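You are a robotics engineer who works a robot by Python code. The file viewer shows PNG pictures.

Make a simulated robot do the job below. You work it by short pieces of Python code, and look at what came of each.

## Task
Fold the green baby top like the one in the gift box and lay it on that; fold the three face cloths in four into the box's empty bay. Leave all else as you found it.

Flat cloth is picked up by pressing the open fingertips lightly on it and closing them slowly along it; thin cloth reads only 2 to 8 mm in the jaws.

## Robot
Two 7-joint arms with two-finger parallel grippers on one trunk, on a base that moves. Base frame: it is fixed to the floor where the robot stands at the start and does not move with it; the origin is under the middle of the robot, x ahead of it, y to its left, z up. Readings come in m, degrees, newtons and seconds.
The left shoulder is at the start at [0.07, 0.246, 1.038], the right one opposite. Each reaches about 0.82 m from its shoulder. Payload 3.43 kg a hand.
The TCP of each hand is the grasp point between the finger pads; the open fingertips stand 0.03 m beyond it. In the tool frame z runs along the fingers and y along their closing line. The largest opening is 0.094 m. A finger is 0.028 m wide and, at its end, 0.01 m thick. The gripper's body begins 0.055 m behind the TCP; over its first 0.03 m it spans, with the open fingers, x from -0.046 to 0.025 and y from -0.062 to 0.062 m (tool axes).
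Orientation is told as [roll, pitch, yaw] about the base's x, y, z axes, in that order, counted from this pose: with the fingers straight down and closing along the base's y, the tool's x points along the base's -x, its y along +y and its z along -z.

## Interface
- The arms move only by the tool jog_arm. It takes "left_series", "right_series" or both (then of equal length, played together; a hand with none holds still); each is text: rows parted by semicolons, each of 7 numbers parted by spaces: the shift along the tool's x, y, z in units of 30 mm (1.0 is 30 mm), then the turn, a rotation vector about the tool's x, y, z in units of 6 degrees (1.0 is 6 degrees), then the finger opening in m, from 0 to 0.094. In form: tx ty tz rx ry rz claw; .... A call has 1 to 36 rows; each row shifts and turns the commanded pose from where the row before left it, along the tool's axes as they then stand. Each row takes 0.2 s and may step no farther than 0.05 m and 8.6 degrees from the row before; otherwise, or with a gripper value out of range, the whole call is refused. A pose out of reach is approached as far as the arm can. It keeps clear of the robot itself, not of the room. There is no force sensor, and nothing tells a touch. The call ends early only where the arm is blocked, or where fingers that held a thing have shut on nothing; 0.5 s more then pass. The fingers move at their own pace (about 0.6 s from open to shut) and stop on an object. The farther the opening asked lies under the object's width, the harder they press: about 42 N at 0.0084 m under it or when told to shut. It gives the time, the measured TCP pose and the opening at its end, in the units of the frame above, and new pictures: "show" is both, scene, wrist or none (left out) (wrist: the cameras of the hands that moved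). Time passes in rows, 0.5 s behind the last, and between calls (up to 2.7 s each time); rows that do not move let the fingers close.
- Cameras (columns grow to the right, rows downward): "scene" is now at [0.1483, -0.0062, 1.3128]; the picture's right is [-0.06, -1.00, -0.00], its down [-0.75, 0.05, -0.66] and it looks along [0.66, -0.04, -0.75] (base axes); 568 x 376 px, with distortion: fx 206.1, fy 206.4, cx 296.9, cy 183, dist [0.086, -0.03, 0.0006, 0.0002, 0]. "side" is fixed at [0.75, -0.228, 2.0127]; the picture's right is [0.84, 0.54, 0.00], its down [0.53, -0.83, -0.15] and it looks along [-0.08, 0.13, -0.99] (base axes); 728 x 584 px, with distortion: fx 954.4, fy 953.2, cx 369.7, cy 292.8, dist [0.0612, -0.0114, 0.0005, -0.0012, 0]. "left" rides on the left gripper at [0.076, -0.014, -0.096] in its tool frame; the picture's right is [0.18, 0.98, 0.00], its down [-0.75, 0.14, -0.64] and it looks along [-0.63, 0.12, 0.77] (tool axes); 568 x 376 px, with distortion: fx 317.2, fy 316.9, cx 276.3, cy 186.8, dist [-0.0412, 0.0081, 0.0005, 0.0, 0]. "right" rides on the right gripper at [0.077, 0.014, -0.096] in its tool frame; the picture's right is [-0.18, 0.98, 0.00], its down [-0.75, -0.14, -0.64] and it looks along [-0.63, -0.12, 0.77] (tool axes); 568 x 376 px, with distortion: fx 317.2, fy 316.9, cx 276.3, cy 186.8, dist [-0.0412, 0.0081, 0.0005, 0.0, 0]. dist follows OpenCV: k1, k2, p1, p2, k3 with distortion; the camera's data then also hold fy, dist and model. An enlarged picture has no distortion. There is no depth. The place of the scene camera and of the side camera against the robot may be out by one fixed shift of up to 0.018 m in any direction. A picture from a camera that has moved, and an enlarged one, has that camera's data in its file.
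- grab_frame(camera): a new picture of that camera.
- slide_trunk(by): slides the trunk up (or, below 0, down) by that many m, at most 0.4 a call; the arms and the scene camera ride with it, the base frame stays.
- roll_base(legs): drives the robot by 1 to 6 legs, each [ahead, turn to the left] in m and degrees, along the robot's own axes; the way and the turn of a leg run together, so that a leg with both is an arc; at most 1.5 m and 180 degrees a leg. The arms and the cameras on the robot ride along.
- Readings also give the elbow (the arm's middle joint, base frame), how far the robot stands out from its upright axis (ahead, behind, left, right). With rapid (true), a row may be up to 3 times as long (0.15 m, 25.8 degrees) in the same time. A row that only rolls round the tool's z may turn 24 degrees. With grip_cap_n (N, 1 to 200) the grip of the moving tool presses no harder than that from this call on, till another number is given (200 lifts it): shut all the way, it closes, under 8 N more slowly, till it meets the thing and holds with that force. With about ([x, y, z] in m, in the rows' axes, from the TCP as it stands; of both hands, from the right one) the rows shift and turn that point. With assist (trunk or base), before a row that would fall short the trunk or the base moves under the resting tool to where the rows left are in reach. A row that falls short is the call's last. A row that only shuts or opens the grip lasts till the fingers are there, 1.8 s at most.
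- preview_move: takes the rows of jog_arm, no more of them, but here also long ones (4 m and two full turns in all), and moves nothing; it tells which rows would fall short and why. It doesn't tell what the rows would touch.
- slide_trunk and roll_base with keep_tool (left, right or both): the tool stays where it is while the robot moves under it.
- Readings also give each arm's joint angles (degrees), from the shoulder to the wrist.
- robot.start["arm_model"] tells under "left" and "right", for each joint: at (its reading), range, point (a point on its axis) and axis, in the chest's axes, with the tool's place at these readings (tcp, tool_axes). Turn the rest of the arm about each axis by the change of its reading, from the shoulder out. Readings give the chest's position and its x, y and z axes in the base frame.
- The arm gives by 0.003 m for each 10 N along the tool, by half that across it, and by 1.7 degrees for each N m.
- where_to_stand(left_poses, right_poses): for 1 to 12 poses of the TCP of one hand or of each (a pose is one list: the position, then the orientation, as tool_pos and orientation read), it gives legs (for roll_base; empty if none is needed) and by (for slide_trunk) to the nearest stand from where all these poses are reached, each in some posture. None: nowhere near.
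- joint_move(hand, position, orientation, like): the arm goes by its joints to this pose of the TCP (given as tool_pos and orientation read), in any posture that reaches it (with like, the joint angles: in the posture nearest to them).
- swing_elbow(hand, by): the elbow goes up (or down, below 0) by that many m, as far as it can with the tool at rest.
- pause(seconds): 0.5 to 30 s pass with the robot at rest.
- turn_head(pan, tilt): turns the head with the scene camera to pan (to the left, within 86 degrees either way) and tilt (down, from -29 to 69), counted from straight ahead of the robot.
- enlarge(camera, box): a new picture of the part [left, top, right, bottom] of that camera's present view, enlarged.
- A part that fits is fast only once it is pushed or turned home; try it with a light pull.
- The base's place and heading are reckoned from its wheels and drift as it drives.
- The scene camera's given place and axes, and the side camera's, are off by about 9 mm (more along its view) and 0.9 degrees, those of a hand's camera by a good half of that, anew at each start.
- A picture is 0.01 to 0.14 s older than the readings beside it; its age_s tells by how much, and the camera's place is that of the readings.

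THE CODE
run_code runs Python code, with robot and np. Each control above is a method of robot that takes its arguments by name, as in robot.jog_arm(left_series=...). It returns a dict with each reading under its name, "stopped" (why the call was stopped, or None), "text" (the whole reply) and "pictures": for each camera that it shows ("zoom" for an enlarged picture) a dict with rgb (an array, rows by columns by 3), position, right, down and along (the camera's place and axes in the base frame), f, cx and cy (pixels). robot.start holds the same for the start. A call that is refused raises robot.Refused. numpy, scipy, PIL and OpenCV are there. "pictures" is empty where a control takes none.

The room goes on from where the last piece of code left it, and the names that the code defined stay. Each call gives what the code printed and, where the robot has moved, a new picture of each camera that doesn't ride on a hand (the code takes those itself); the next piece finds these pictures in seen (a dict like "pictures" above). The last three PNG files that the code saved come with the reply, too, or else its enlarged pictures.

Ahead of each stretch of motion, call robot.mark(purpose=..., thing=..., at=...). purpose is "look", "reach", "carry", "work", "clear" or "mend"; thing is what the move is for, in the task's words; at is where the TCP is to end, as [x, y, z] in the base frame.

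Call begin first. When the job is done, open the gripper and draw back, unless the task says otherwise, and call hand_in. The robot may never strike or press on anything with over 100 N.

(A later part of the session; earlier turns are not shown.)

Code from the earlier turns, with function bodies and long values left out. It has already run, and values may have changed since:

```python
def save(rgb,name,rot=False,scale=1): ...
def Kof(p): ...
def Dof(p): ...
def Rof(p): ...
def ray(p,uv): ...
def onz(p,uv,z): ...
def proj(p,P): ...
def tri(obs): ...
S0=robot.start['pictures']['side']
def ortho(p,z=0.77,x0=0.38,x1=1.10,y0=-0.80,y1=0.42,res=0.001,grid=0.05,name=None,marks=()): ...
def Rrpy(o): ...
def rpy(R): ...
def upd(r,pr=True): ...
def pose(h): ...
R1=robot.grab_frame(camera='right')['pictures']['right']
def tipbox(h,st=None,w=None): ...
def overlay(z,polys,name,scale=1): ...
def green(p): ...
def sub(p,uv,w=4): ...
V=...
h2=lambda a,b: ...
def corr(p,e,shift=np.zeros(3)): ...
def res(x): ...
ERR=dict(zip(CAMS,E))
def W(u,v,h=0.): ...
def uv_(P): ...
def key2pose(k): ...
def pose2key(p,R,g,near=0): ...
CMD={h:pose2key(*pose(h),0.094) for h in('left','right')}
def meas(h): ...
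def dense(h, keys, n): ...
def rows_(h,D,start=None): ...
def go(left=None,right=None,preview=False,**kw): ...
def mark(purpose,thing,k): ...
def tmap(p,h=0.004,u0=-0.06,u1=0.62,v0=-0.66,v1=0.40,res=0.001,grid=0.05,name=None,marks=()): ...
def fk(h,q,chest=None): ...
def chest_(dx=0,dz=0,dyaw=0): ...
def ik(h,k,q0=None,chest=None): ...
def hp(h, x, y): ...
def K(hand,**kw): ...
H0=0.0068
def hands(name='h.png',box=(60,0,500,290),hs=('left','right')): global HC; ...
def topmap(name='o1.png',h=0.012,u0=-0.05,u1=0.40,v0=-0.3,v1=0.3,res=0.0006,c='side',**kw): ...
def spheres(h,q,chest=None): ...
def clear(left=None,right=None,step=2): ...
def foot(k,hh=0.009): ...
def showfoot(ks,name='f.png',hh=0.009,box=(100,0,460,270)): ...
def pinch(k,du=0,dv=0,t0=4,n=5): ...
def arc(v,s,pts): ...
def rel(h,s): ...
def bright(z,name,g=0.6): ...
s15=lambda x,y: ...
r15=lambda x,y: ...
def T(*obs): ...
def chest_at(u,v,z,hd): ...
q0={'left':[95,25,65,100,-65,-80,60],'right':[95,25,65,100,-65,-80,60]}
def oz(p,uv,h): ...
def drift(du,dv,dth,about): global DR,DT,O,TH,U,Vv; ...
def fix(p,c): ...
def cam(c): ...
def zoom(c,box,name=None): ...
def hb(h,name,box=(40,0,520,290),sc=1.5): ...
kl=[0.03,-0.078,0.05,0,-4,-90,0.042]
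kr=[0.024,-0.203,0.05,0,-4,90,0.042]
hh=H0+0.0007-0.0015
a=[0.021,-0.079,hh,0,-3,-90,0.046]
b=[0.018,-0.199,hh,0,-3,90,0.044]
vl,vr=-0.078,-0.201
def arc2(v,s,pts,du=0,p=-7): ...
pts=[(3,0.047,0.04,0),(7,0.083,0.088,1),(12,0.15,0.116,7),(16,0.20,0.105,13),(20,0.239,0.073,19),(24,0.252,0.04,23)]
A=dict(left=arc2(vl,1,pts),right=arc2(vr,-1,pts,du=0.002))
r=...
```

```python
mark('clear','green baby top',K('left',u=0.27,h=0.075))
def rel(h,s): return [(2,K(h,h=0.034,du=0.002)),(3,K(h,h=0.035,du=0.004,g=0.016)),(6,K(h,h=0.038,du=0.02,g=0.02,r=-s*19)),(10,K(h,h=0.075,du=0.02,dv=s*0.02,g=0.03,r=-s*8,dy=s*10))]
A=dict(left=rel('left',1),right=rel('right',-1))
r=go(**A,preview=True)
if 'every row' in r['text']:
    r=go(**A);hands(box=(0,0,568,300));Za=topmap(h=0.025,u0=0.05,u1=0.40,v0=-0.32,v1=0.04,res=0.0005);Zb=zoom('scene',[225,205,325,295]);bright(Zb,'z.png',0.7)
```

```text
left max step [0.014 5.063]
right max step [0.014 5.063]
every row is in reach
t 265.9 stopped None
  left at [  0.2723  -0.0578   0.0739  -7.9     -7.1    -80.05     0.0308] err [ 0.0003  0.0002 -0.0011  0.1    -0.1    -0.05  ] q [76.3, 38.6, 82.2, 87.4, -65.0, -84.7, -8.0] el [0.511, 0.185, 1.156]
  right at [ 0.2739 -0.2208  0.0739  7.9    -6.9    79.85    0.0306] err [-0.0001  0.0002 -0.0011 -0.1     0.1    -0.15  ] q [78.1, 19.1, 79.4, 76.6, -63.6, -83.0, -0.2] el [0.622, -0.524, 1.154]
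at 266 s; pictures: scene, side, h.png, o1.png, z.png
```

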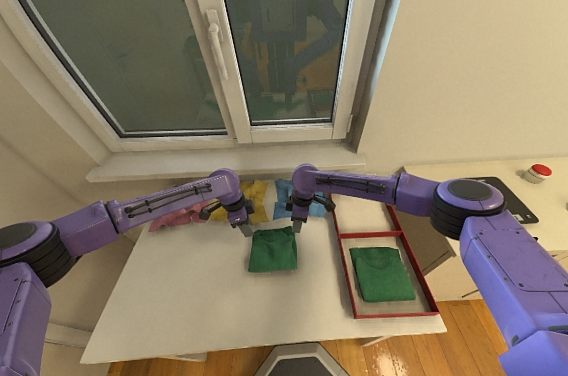

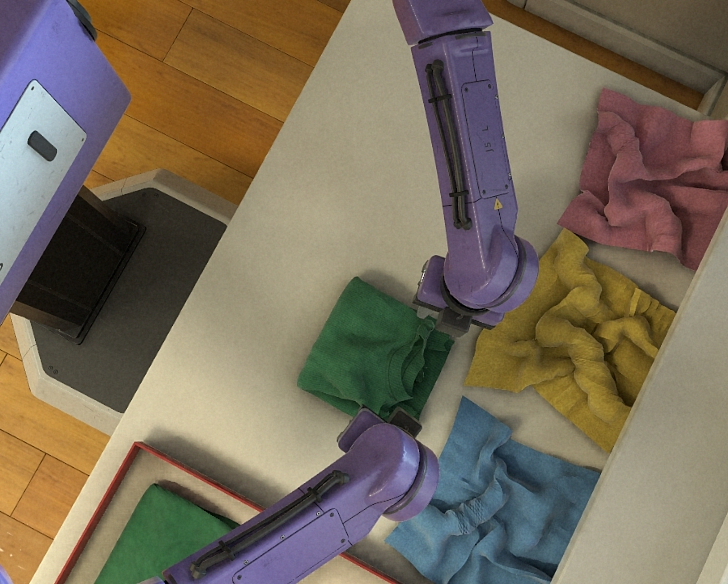

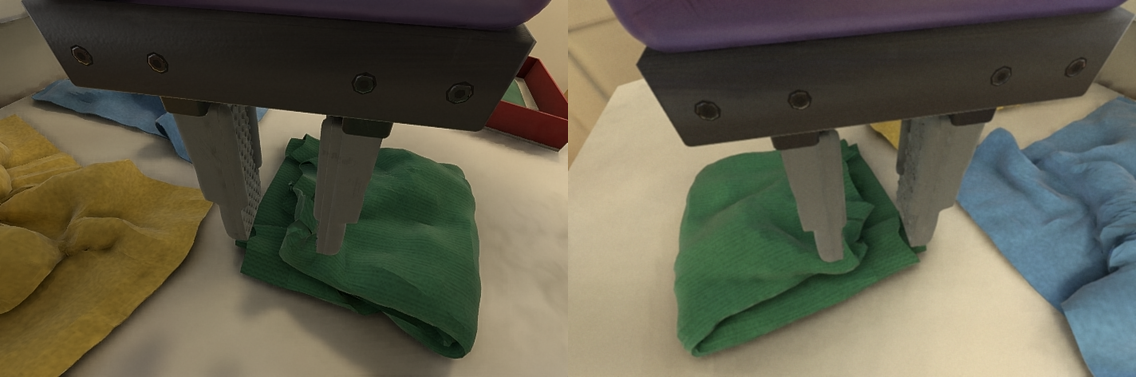

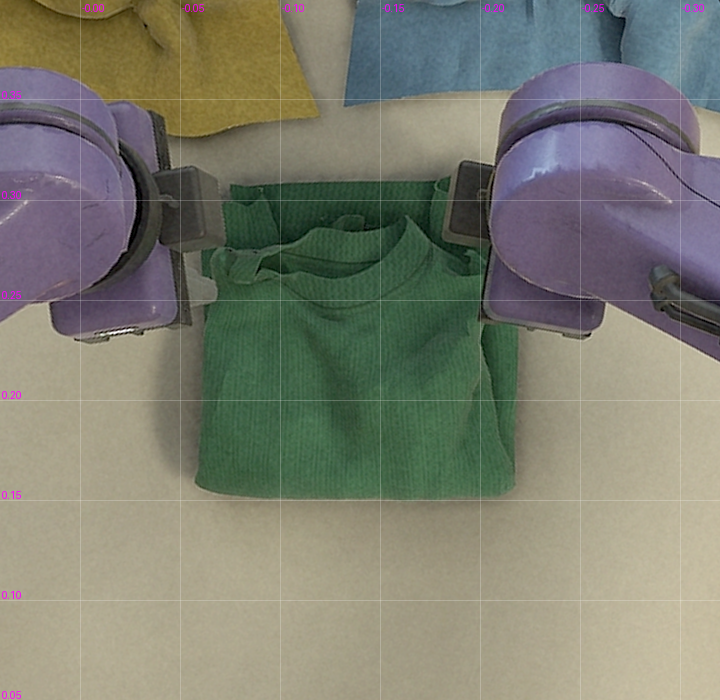

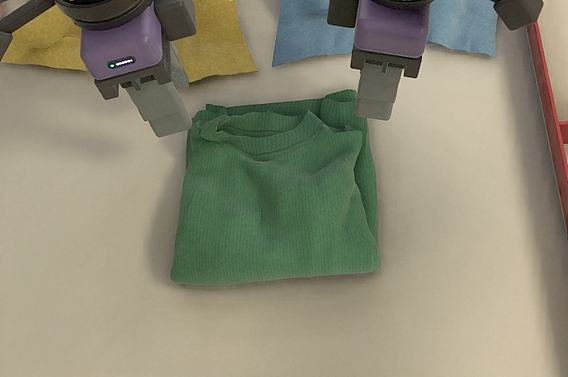

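```python
kl=[0.238,-0.076,0.052,-16,0,0,0.046];kr=[0.238,-0.199,0.052,16,0,0,0.054]
A=dict(left=[(7,[0.25,-0.055,0.08,-10,-3,-36,0.046]),(14,kl)],right=[(7,[0.25,-0.222,0.08,10,-3,36,0.054]),(14,kr)])
clear(**A);r=go(**A,preview=True)
for h,k in[('left',[0.238,-0.093,0.01,-16,0,0,0]),('left',[0.12,-0.432,0.15,-20,0,0,0]),('left',[0.14,-0.432,0.05,-25,0,0,0]),('right',[0.12,-0.516,0.15,20,0,0,0]),('right',[0.14,-0.516,0.05,25,0,0,0])]:
    q,e=ik(h,k,q0[h]);print(h,k[:4],np.round(q),round(e,1))
if 'every row' in r['text']:
    mark('reach','green baby top',kl)
    r=go(**A);showfoot({'left':np.array(kl),'right':np.array(kr)},hh=0.015,box=(60,0,500,290));Zb=zoom('scene',[225,205,325,295]);bright(Zb,'z.png',0.7)
```

```text
clearance [0.068, 0.08, 0.091, 0.083, 0.071, 0.059, 0.054]
left max step [0.007 7.703]
right max step [0.008 7.703]
every row is in reach
left [0.238, -0.093, 0.01, -16] [ 81.  38.  63.  94. -77. -52.  69.] 0.0
left [0.12, -0.432, 0.15, -20] [ 93. -11.  72.  84. -71. -61. 112.] 0.0
left [0.14, -0.432, 0.05, -25] [ 76. -10.  69.  75. -85. -51. 103.] 0.0
right [0.12, -0.516, 0.15, 20] [ 95.  97.  68. 127. -60. -79.  48.] 0.0
right [0.14, -0.516, 0.05, 25] [ 86.  84.  58. 112. -61. -56.  29.] 0.0
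t 269.3 stopped None
  left at [  0.2385  -0.0765   0.0513 -16.      -0.1     -0.15     0.0468] err [ 0.0005 -0.0005 -0.0007 -0.     -0.1    -0.15  ] q [77.8, 45.1, 74.0, 100.0, -76.5, -63.4, 71.1] el [0.489, 0.211, 1.162]
  right at [ 0.2378 -0.1985  0.0509 15.8    -0.1    -0.05    0.0536] err [-0.0002  0.0005 -0.0011 -0.2    -0.1    -0.05  ] q [81.6, 23.4, 69.3, 90.8, -76.1, -60.2, 83.3] el [0.621, -0.547, 1.167]
at 269 s; pictures: scene, side, f.png, z.png
```

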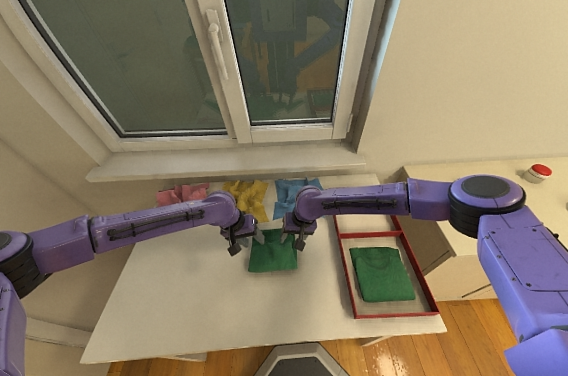

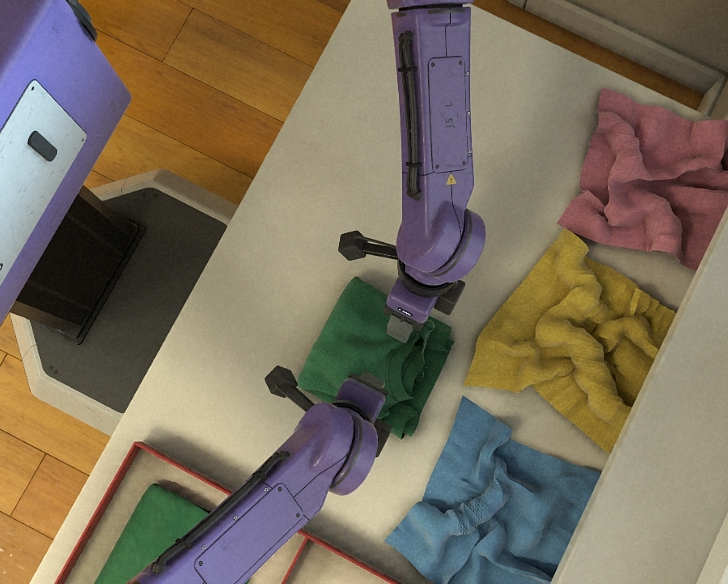

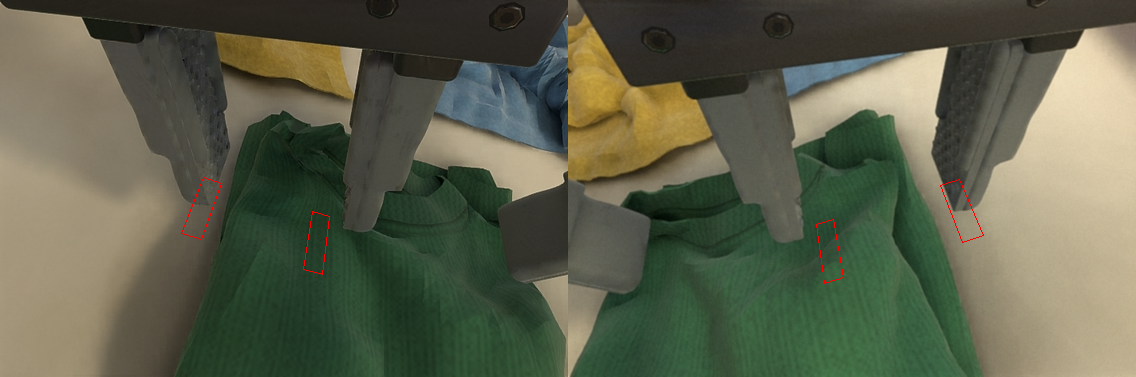

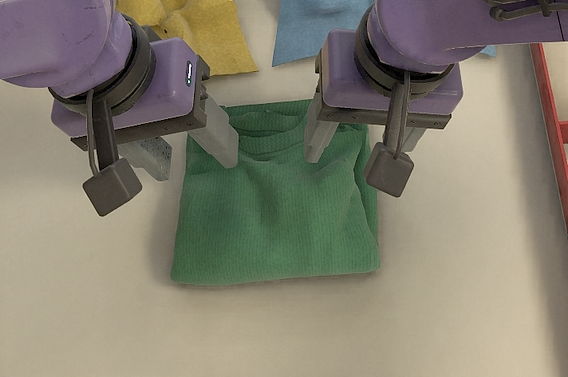

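```python
L=[(5,[0.238,-0.076,0.0143,-16,0,0,0.046]),(6,[0.238,-0.076,0.0143,-16,0,0,0.046]),(13,[0.238,-0.090,0.0102,-16,0,0,0.014]),(16,[0.238,-0.092,0.0095,-16,0,0,0])]
Rr=[(5,[0.238,-0.199,0.0154,16,0,0,0.054]),(6,[0.238,-0.199,0.0154,16,0,0,0.054]),(13,[0.238,-0.181,0.0102,16,0,0,0.014]),(16,[0.238,-0.179,0.0095,16,0,0,0])]
clear(left=L,right=Rr,step=4);r=go(left=L,right=Rr,preview=True)
if 'every row' in r['text']:
    mark('reach','green baby top',L[-1][1])
    r=go(left=L,right=Rr);hands(box=(60,0,500,290));Zb=zoom('scene',[225,205,325,295]);bright(Zb,'z.png',0.7)
```

```text
clearance [0.054, 0.048, 0.025, 0.018]
left max step [0.01 0.  ]
right max step [0.01 0.  ]
every row is in reach
t 278.3 stopped None
  left at [  0.2378  -0.0918   0.0119 -16.2     -0.1     -0.25     0.0075] err [-0.0002  0.0002  0.0024 -0.2    -0.1    -0.25  ] q [73.6, 40.3, 73.0, 94.3, -79.8, -58.9, 69.7] el [0.501, 0.192, 1.141]
  right at [ 0.2382 -0.1786  0.0125 16.     -0.4    -0.05    0.0078] err [ 0.0002  0.0004  0.003   0.     -0.4    -0.05  ] q [76.8, 18.0, 68.5, 83.5, -79.0, -56.7, 81.6] el [0.62, -0.521, 1.142]
at 278 s; pictures: scene, side, h.png, z.png
```

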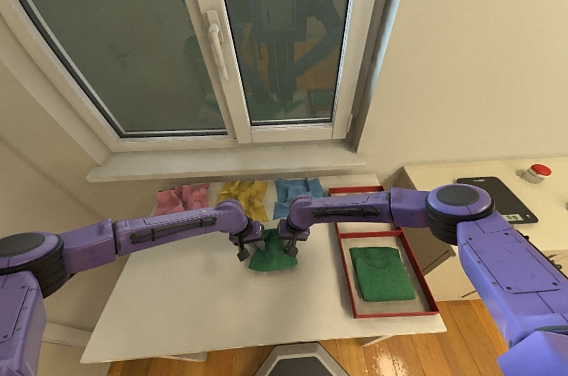

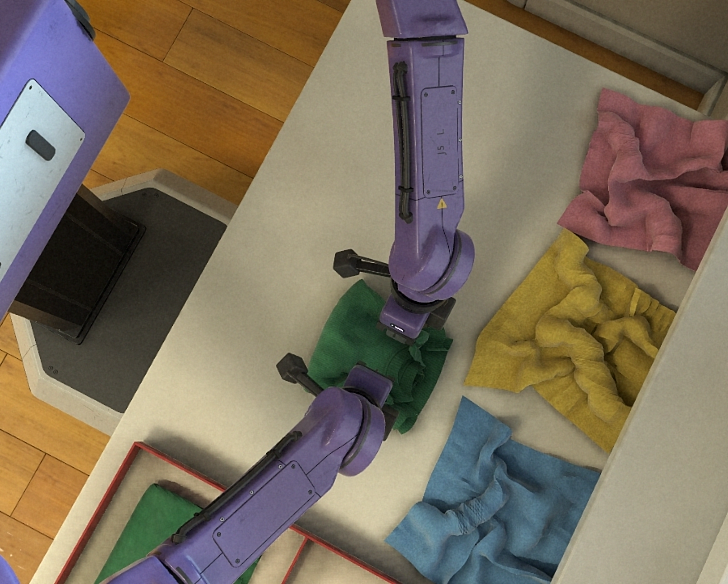

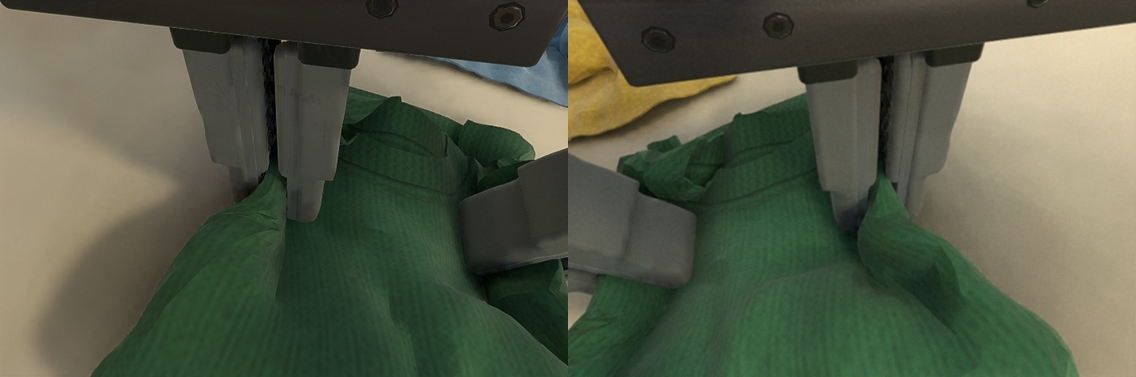

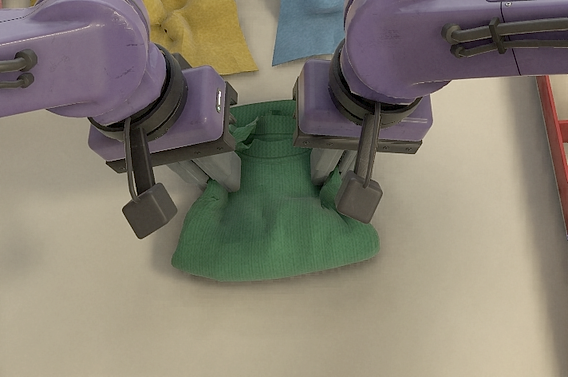

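```python
L=[(4,[0.238,-0.090,0.04,-24,0,0,0]),(9,[0.232,-0.098,0.10,-32,0,0,0])]
Rr=[(4,[0.238,-0.181,0.04,24,0,0,0]),(9,[0.232,-0.192,0.10,32,0,0,0])]
mark('carry','green baby top',L[-1][1])
r=go(left=L,right=Rr);hands(box=(0,0,568,300));Zb=zoom('scene',[220,195,335,295]);bright(Zb,'z.png',0.7);bright(zoom('side',[280,260,480,460]),'z2.png',0.7)
```

```text
t 280.7 stopped None
  left at [  0.2325  -0.098    0.0991 -32.1      0.2     -0.15     0.0068] err [ 0.0005 -0.     -0.0009 -0.1     0.2    -0.15  ] q [74.6, 53.0, 81.2, 104.5, -65.4, -56.0, 57.0] el [0.458, 0.236, 1.16]
  right at [ 0.2326 -0.1917  0.0986 31.8    -0.1    -0.05    0.0075] err [ 0.0006  0.0003 -0.0014 -0.2    -0.1    -0.05  ] q [78.9, 34.9, 76.2, 99.2, -72.4, -50.4, 71.0] el [0.602, -0.602, 1.161]
at 281 s; pictures: scene, side, h.png, z.png, z2.png
```

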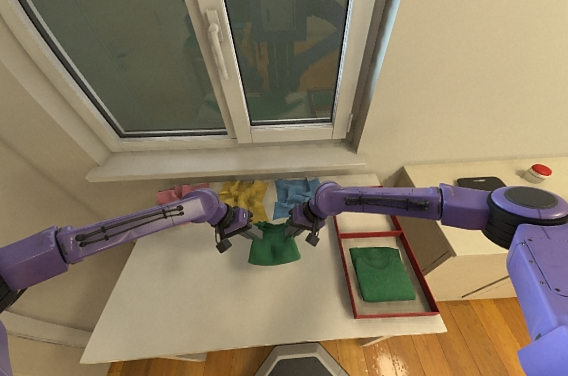

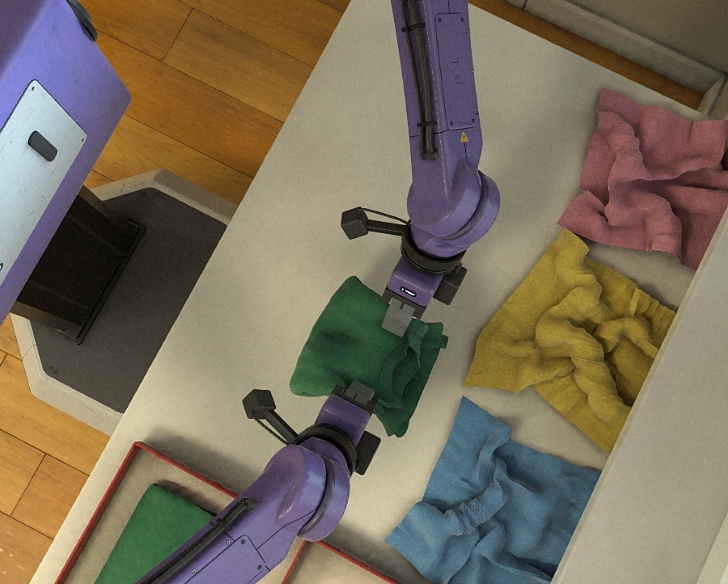

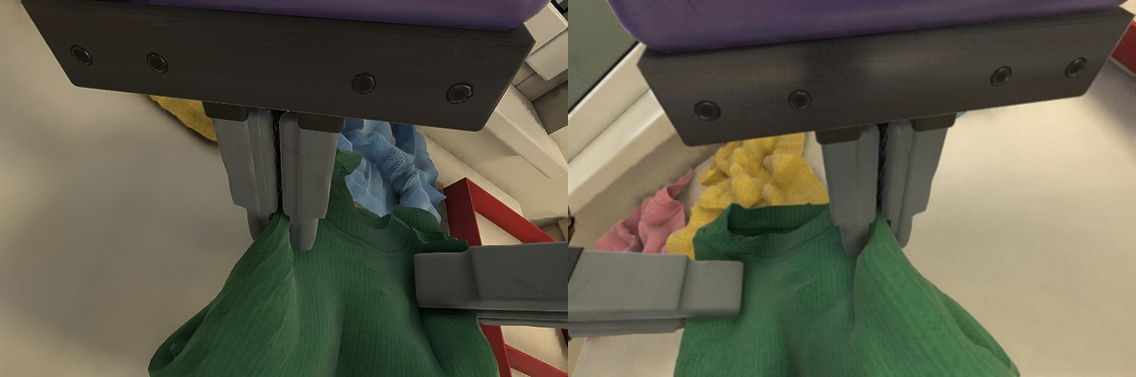

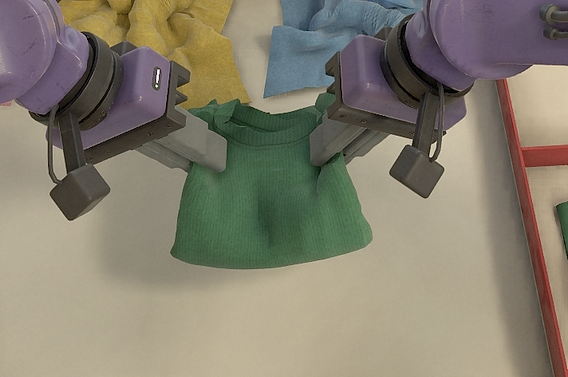

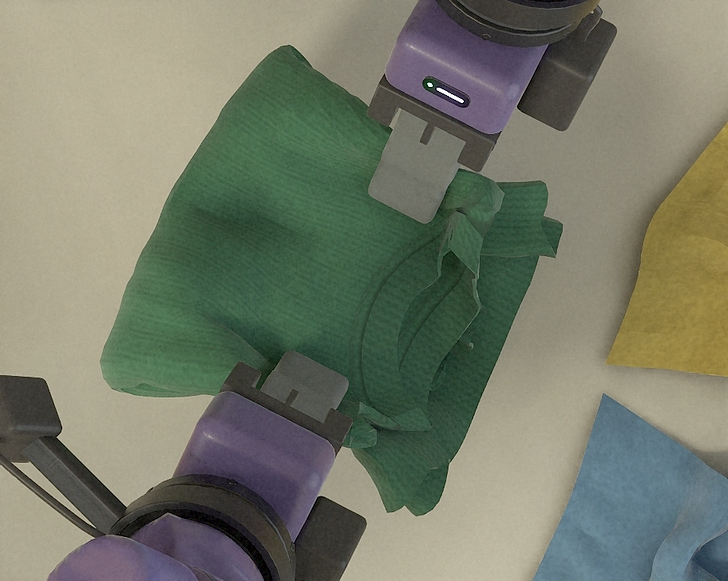

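```python
Za=zoom('side',[280,260,480,460])
print(T((Za,(290,46)),(Zb,(171,252))),T((Za,(104,385)),(Zb,(373,240))))
L=[(5,[0.21,-0.17,0.135,-32,0,0,0]),(13,[0.145,-0.385,0.135,-32,0,0,0]),(18,[0.134,-0.431,0.115,-32,0,0,0])]
Rr=[(t,[k[0],k[1]-0.094,k[2],32,0,0,0]) for t,k in L]
clear(left=L,right=Rr,step=4);r=go(left=L,right=Rr,preview=True)
if 'every row' in r['text']:
    mark('carry','green baby top',L[-1][1])
    r=go(left=L,right=Rr);hands(box=(0,0,568,300));Zb=zoom('scene',[325,205,455,325]);bright(Zb,'z.png',0.7);bright(zoom('side',[90,420,330,584]),'z2.png',0.7)
```

```text
(array([ 0.1618, -0.0672,  0.0864]), [0.0006, 0.0006]) (array([ 0.1586, -0.2272,  0.0907]), [0.0001, 0.0001])
clearance [0.077, 0.077, 0.077, 0.077, 0.077]
left max step [0.034 0.   ]
right max step [0.034 0.   ]
every row is in reach
t 285.8 stopped None
  left at [  0.1337  -0.4308   0.1148 -32.1      0.3     -0.15     0.0068] err [-0.0003  0.0002 -0.0002 -0.1     0.3    -0.15  ] q [77.2, -1.2, 77.0, 87.8, -89.9, -52.5, 106.4] el [0.574, -0.002, 1.147]
  right at [ 0.1342 -0.5244  0.1152 31.9    -0.1    -0.05    0.0075] err [ 0.0002  0.0006  0.0002 -0.1    -0.1    -0.05  ] q [79.4, 93.5, 74.3, 115.1, -47.8, -67.3, 25.1] el [0.379, -0.774, 1.208]
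at 286 s; pictures: scene, side, h.png, z.png, z2.png
```

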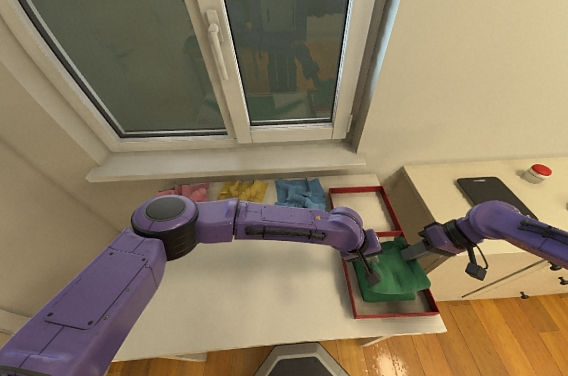

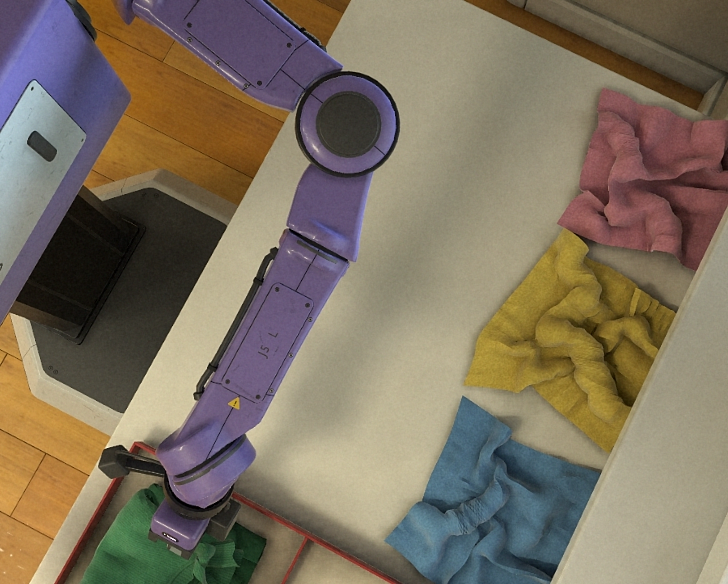

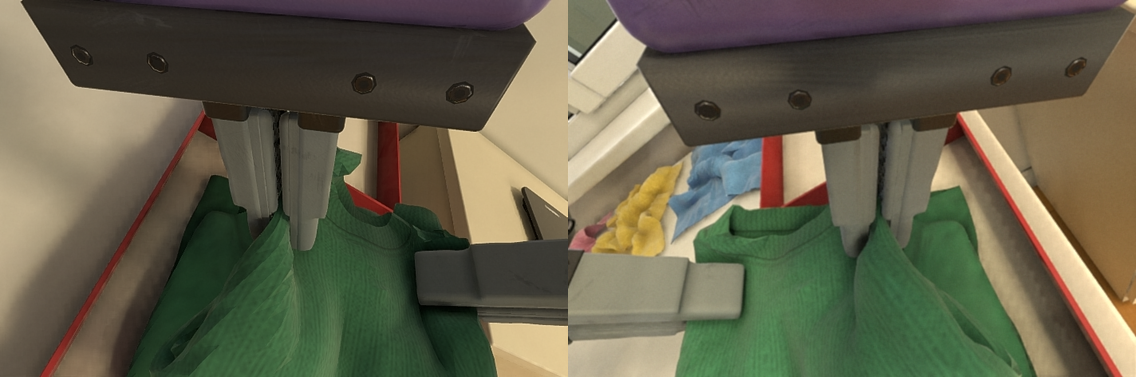

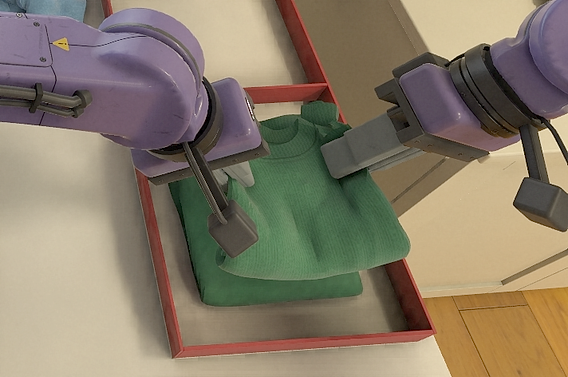

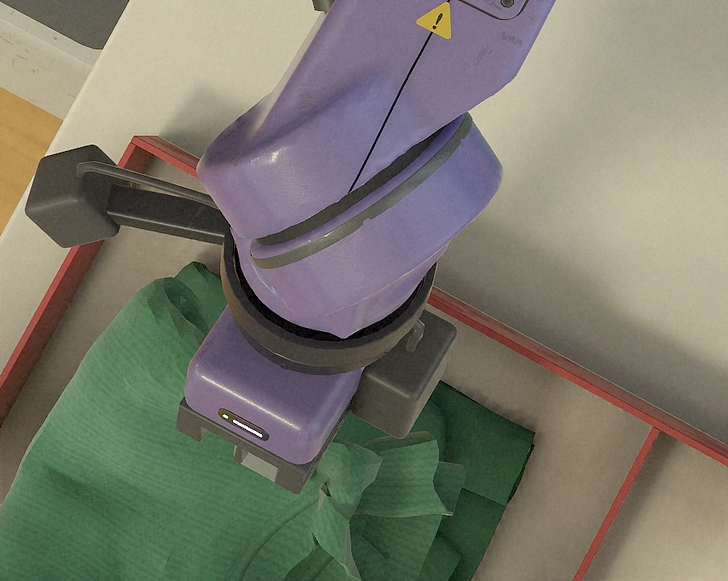

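```python
for h in CMD: print(h,np.round(CMD[h],4),np.round(meas(h),4))
hands(box=(0,0,568,300))
Za=zoom('side',[90,420,330,584]);Zb=zoom('scene',[325,205,455,325])
print('model hem L',T((HC['left'],hp('left',212,176)),(Za,(535,431))),oz(HC['left'],hp('left',212,176),0.018),oz(Zb,(167,183),0.018))
print('model hem R',oz(HC['right'],hp('right',960,187),0.018))
print('model near corners',oz(Zb,(204,303),0.025),oz(Zb,(361,293),0.025))
print('held fold corners',oz(Zb,(217,265),0.10),oz(Zb,(410,250),0.105))
Zs0=fix(V['S'][1],'side');R1c=corr(R1,ERR['right']);S0c=corr(S0,ERR['side'])
print('model collar pt',T((S0c,(239,565)),(R1c,h2(127,372))))
```

```text
left [  0.134  -0.431   0.115 -32.      0.      0.      0.   ] [  0.1337  -0.4308   0.1148 -32.1      0.3     -0.15     0.0068]
right [ 0.134 -0.525  0.115 32.     0.     0.     0.   ] [ 0.1342 -0.5244  0.1152 31.9    -0.1    -0.05    0.0075]
model hem L (array([ 0.2098, -0.4003,  0.0115]), [0.0005, 0.0005]) [ 0.2052 -0.3992] [ 0.1641 -0.395 ]
model hem R [ 0.1937 -0.5642]
model near corners [ 0.0509 -0.4007] [ 0.0493 -0.5465]
held fold corners [ 0.0631 -0.3981] [ 0.0624 -0.5618]
model collar pt (array([ 0.1814, -0.4412,  0.0492]), [0.0179, 0.0179])
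at 286 s; pictures: h.png
```

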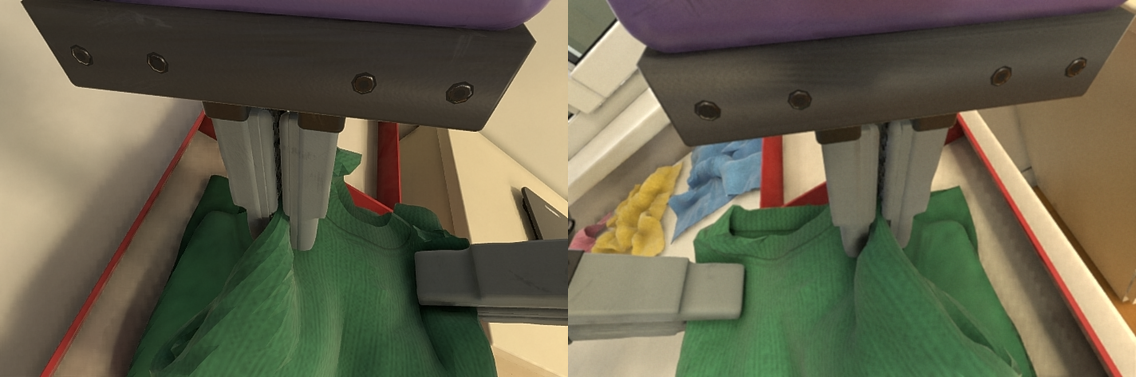

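```python
def mir(L): return [(t,[k[0],-0.954-k[1],k[2],-k[3],k[4],-k[5],k[6]]) for t,k in L]
L=[(5,[0.131,-0.430,0.072,-34,0,0,0]),(10,[0.135,-0.429,0.047,-38,0,0,0])]
r=go(left=L,right=mir(L),preview=True)
if 'every row' in r['text']:
    mark('carry','green baby top',L[-1][1])
    r=go(left=L,right=mir(L));hands('h0.png',box=(0,0,568,300))
    L=[(2,[0.135,-0.427,0.049,-38,0,0,0.02]),(5,[0.135,-0.412,0.058,-38,0,0,0.026]),(11,[0.14,-0.365,0.125,-28,0,0,0.03])]
    r=go(left=L,right=mir(L),preview=True)
    if 'every row' in r['text']:
        mark('clear','green baby top',L[-1][1])
        r=go(left=L,right=mir(L))
    hands(box=(0,0,568,300));Zb=zoom('scene',[325,205,455,325]);bright(Zb,'z.png',0.7)
```

```text
left max step [0.011 1.02 ]
right max step [0.011 1.02 ]
every row is in reach
t 288.3 stopped None
  left at [  0.1344  -0.429    0.0472 -38.1      0.1     -0.25     0.0068] err [-0.0006 -0.      0.0002 -0.1     0.1    -0.25  ] q [67.3, 0.6, 74.0, 82.7, -99.7, -39.7, 97.9] el [0.557, 0.006, 1.098]
  right at [ 0.135  -0.5243  0.0471 37.6     0.1     0.15    0.0075] err [-0.      0.0007  0.0001 -0.4     0.1     0.15  ] q [74.1, 85.4, 67.4, 103.6, -38.2, -57.0, 5.6] el [0.415, -0.766, 1.192]
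left max step [0.018 2.35 ]
right max step [0.018 2.35 ]
every row is in reach
t 291.6 stopped None
  left at [  0.1398  -0.3642   0.1245 -28.3      0.2     -0.05     0.0299] err [-0.0002  0.0008 -0.0005 -0.3     0.2    -0.05  ] q [81.4, 9.3, 76.2, 98.9, -87.2, -56.3, 107.7] el [0.574, 0.051, 1.167]
  right at [ 0.1401 -0.5877  0.1252 27.8     0.     -0.05    0.0295] err [ 0.0001  0.0013  0.0002 -0.2     0.     -0.05  ] q [82.4, 96.2, 75.2, 109.0, -45.3, -76.4, 23.2] el [0.366, -0.775, 1.21]
at 292 s; pictures: scene, side, h0.png, h.png, z.png
```

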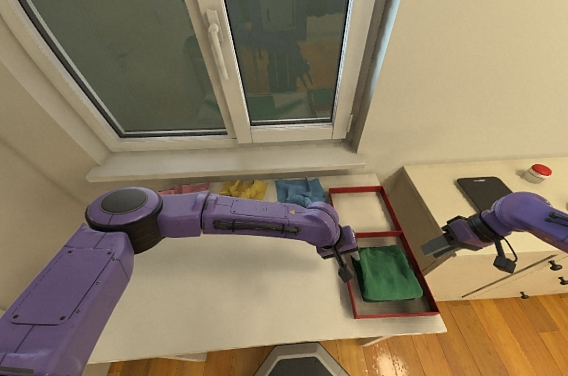

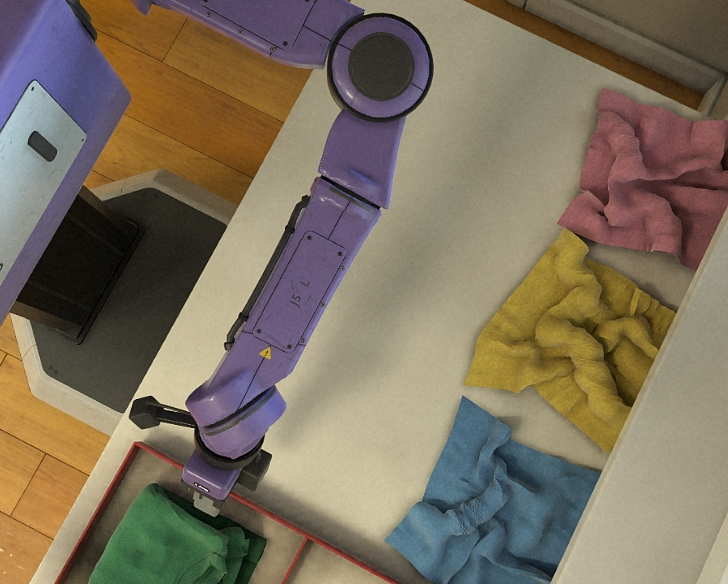

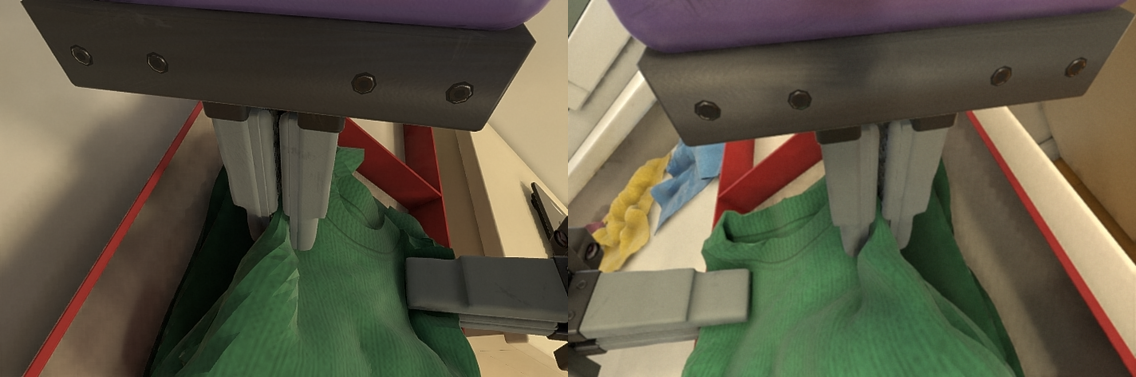

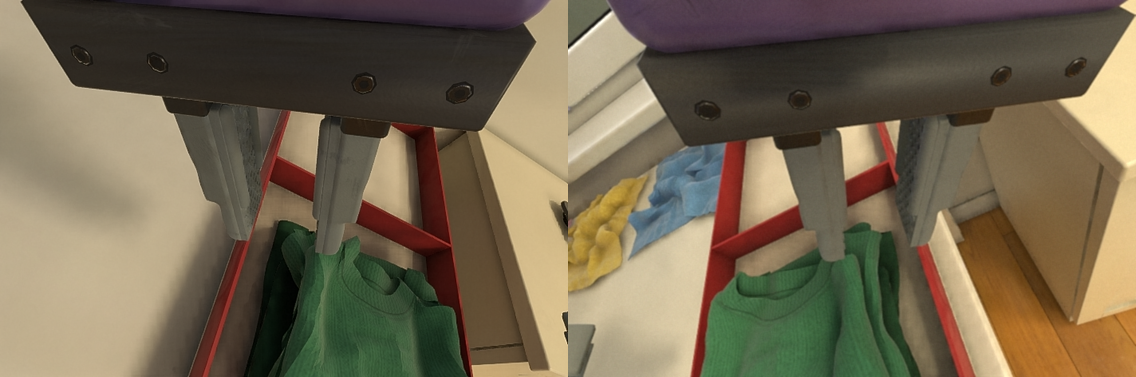

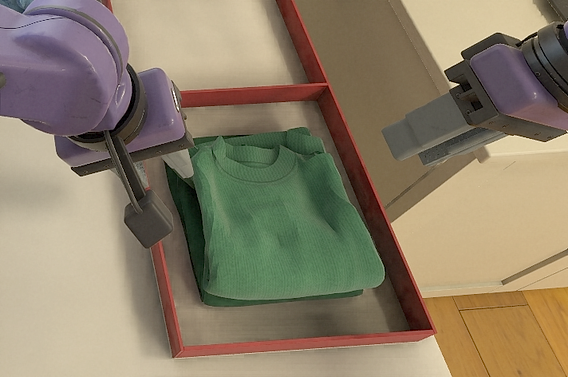

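```python
Za=zoom('side',[80,465,280,584]);bright(Za,'z1.png',0.6)
Zb=zoom('scene',[345,235,435,310]);save((255*(Zb['rgb']/255.)**0.7).astype(np.uint8),'z2.png',scale=1.5)
tmap(Zb,h=0.055,u0=0,u1=0.27,v0=-0.62,v1=-0.35,res=0.0004,name='o2.png');
```

```text
at 292 s; pictures: z1.png, z2.png, o2.png
```

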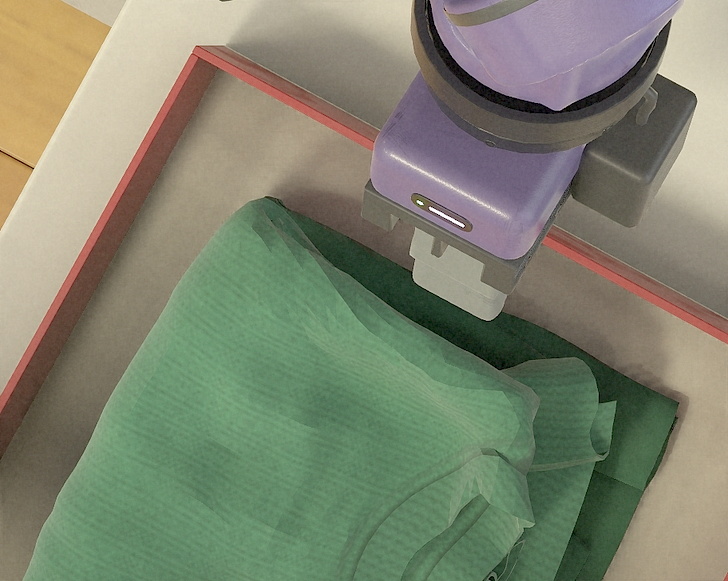

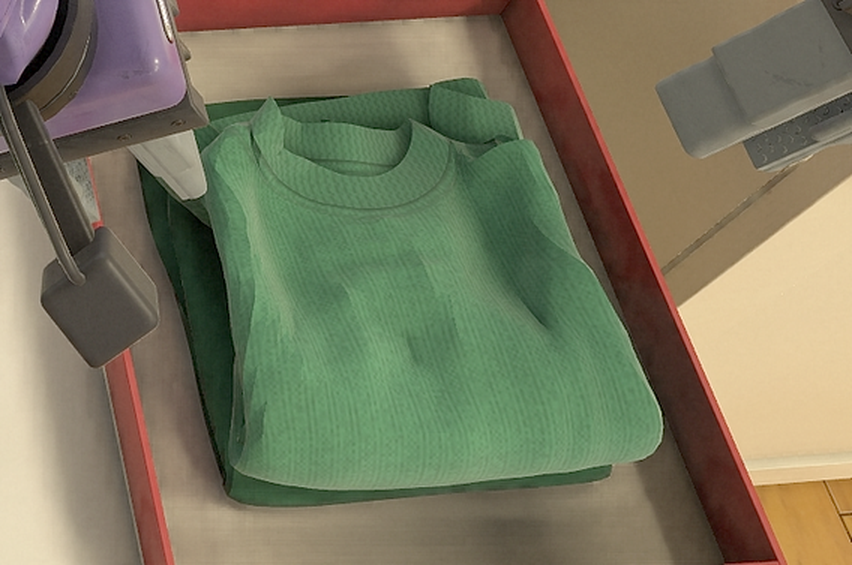

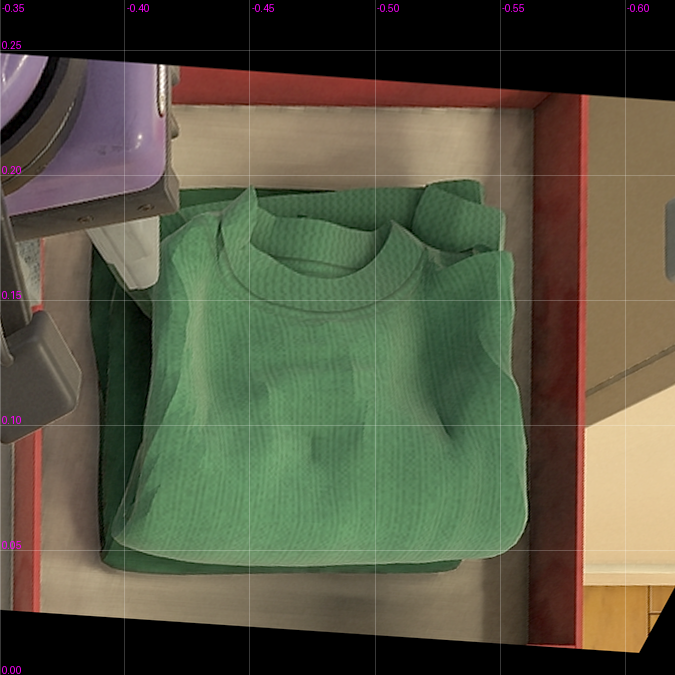

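```python
print('collar pt',T((Za,(535,522)),(Zb,s15(272,96))))
print('shoulder corner',T((Za,(538,398)),(Zb,s15(219,132))))
print('fold corner',T((Za,(250,203)),(Zb,s15(232,462))))
print('neck seam',T((Za,(350,560)),(Zb,s15(330,210))))
Zl=hb('left','z1.png',box=(150,0,450,200));Zr=hb('right','z2.png',box=(150,0,450,200))
```

```text
collar pt (array([ 0.1892, -0.4462,  0.0703]), [0.0006, 0.0006])
shoulder corner (array([ 0.1713, -0.4127,  0.082 ]), [0.0027, 0.0027])
fold corner (array([ 0.0564, -0.3997,  0.0518]), [0.0036, 0.0036])
neck seam (array([ 0.1443, -0.4758,  0.051 ]), [0.0134, 0.0134])
at 292 s; pictures: z1.png, z2.png
```

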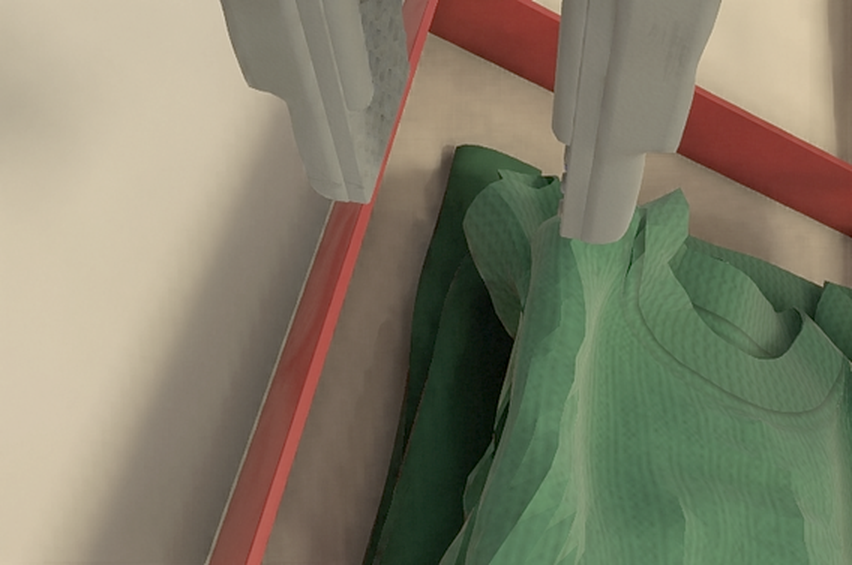

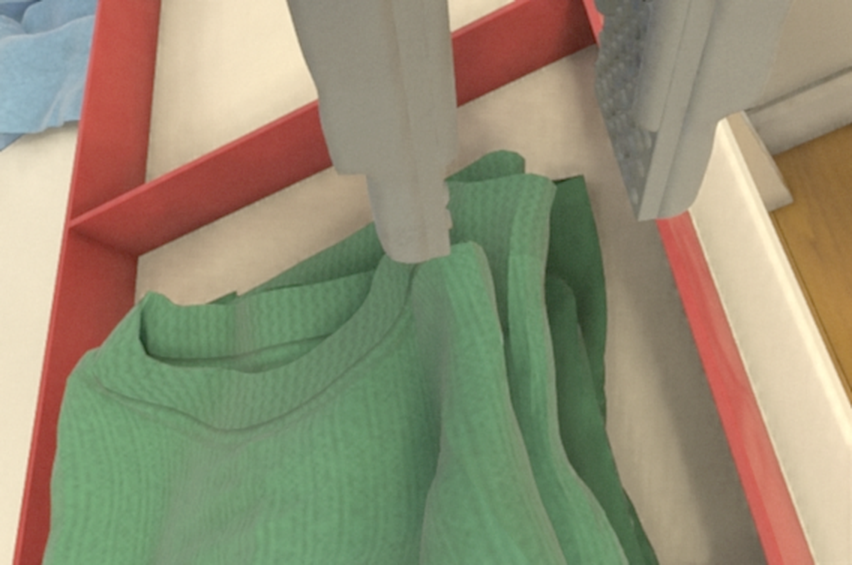

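```python
def mir(L,c=-0.958): return [(t,[k[0],c-k[1],k[2],-k[3],k[4],-k[5],k[6]]) for t,k in L]
L=[(5,[0.142,-0.430,0.095,-22,0,0,0.0]),(9,[0.142,-0.437,0.062,-20,0,0,0]),(14,[0.142,-0.420,0.043,-20,0,0,0]),(16,[0.142,-0.415,0.039,-20,0,0,0]),(18,[0.142,-0.414,0.046,-20,0,0,0]),(23,[0.146,-0.405,0.115,-18,0,0,0])]
clear(left=L,right=mir(L),step=3)
r=go(left=L,right=mir(L),preview=True)
if 'every row' in r['text']:
    mark('work','green baby top',L[3][1])
    r=go(left=L,right=mir(L))
    hands(box=(0,0,568,300));Zb=zoom('scene',[335,225,445,315]);save((255*(Zb['rgb']/255.)**0.7).astype(np.uint8),'z2.png',scale=1.5)
```

```text
clearance [0.104, 0.044, 0.03, 0.048, 0.07, 0.076, 0.083, 0.086]
left max step [0.019 1.495]
right max step [0.019 1.495]
every row is in reach
t 296.7 stopped None
  left at [  0.1455  -0.4052   0.1149 -18.1      0.      -0.15     0.    ] err [-0.0005 -0.0002 -0.0001 -0.1     0.     -0.15  ] q [83.7, -6.3, 75.0, 82.6, -76.5, -66.8, 108.7] el [0.578, -0.027, 1.178]
  right at [ 0.1459 -0.5529  0.1155 18.     -0.1    -0.15    0.    ] err [-0.0001  0.0001  0.0005  0.     -0.1    -0.15  ] q [84.6, 92.1, 73.5, 117.2, -61.4, -74.5, 40.5] el [0.387, -0.773, 1.207]
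at 297 s; pictures: scene, side, h.png, z2.png
```

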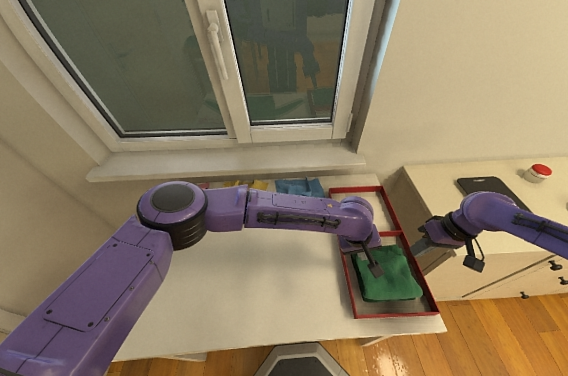

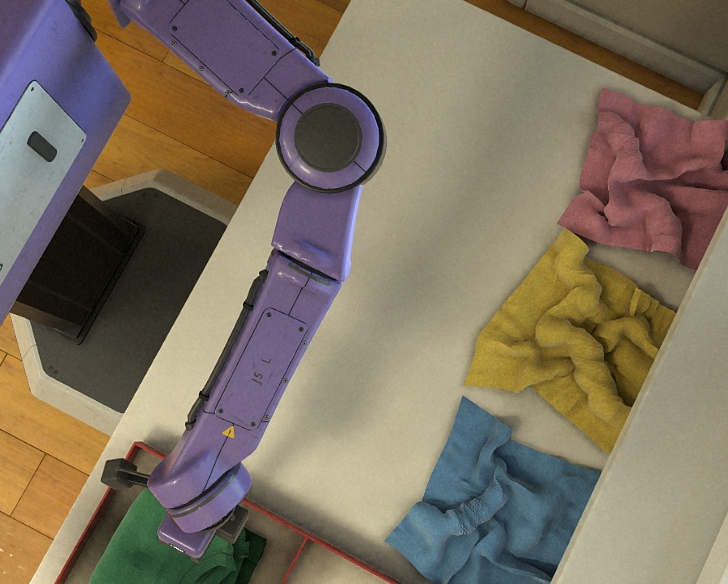

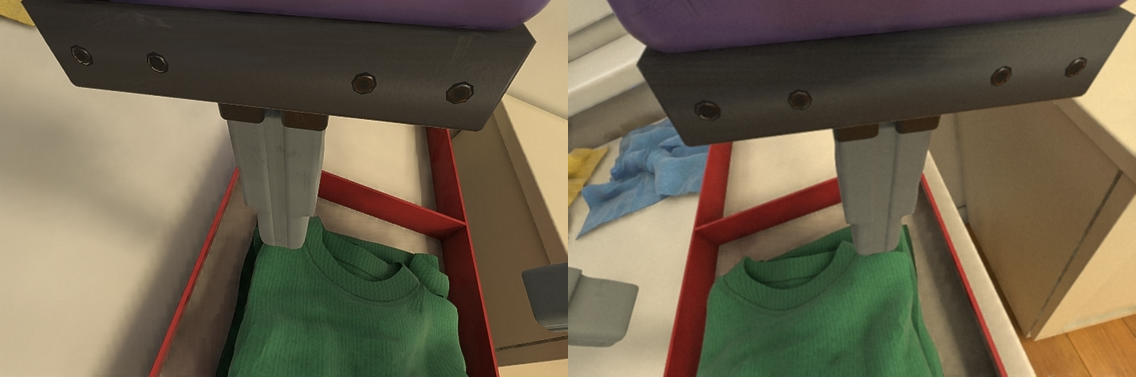

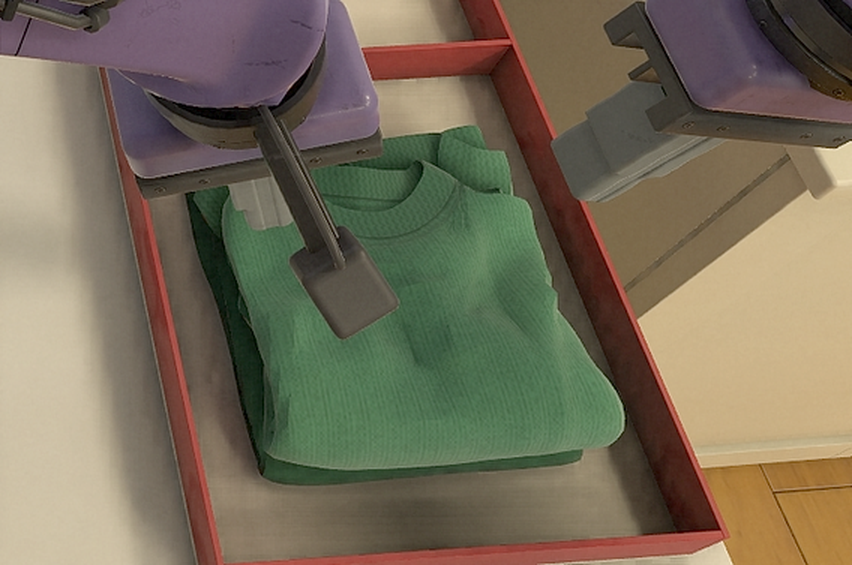

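```python
kl=[0.354,-0.147,0.045,0,0,-90,0.036];kr=[0.348,-0.323,0.045,0,0,90,0.036]
A=dict(left=[(5,[0.19,-0.30,0.135,-10,0,-24,0.02]),(13,[0.33,-0.16,0.09,0,0,-78,0.036]),(17,kl)],right=[(5,[0.185,-0.50,0.14,10,0,24,0.02]),(13,[0.325,-0.335,0.105,0,0,78,0.036]),(17,kr)])
clear(**A);r=go(**A,preview=True)
if 'every row' in r['text']:
    mark('reach','blue face cloth',kl)
    r=go(**A);showfoot({'left':np.array(kl),'right':np.array(kr)},hh=0.008);Zb=zoom('scene',[335,225,445,315]);save((255*(Zb['rgb']/255.)**0.7).astype(np.uint8),'z2.png',scale=1.5);bright(zoom('side',[80,465,280,584]),'z1.png',0.6)
```

```text
clearance [0.096, 0.107, 0.11, 0.103, 0.069, 0.048, 0.043, 0.042, 0.042]
left max step [0.03  7.941]
right max step [0.035 7.941]
every row is in reach
t 300.7 stopped None
  left at [  0.3541  -0.1472   0.044   -0.2     -0.1    -90.15     0.036 ] err [ 0.0001 -0.0002 -0.001  -0.2    -0.1    -0.15  ] q [72.3, 9.6, 85.7, 54.0, -74.2, -88.2, -17.7] el [0.564, 0.051, 1.126]
  right at [ 0.3476 -0.323   0.0446 -0.1     0.4    89.95    0.0361] err [-0.0004 -0.     -0.0004 -0.1     0.4    -0.05  ] q [72.4, 22.1, 85.7, 65.3, -75.3, -87.6, -19.1] el [0.613, -0.54, 1.13]
at 301 s; pictures: scene, side, f.png, z2.png, z1.png
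```

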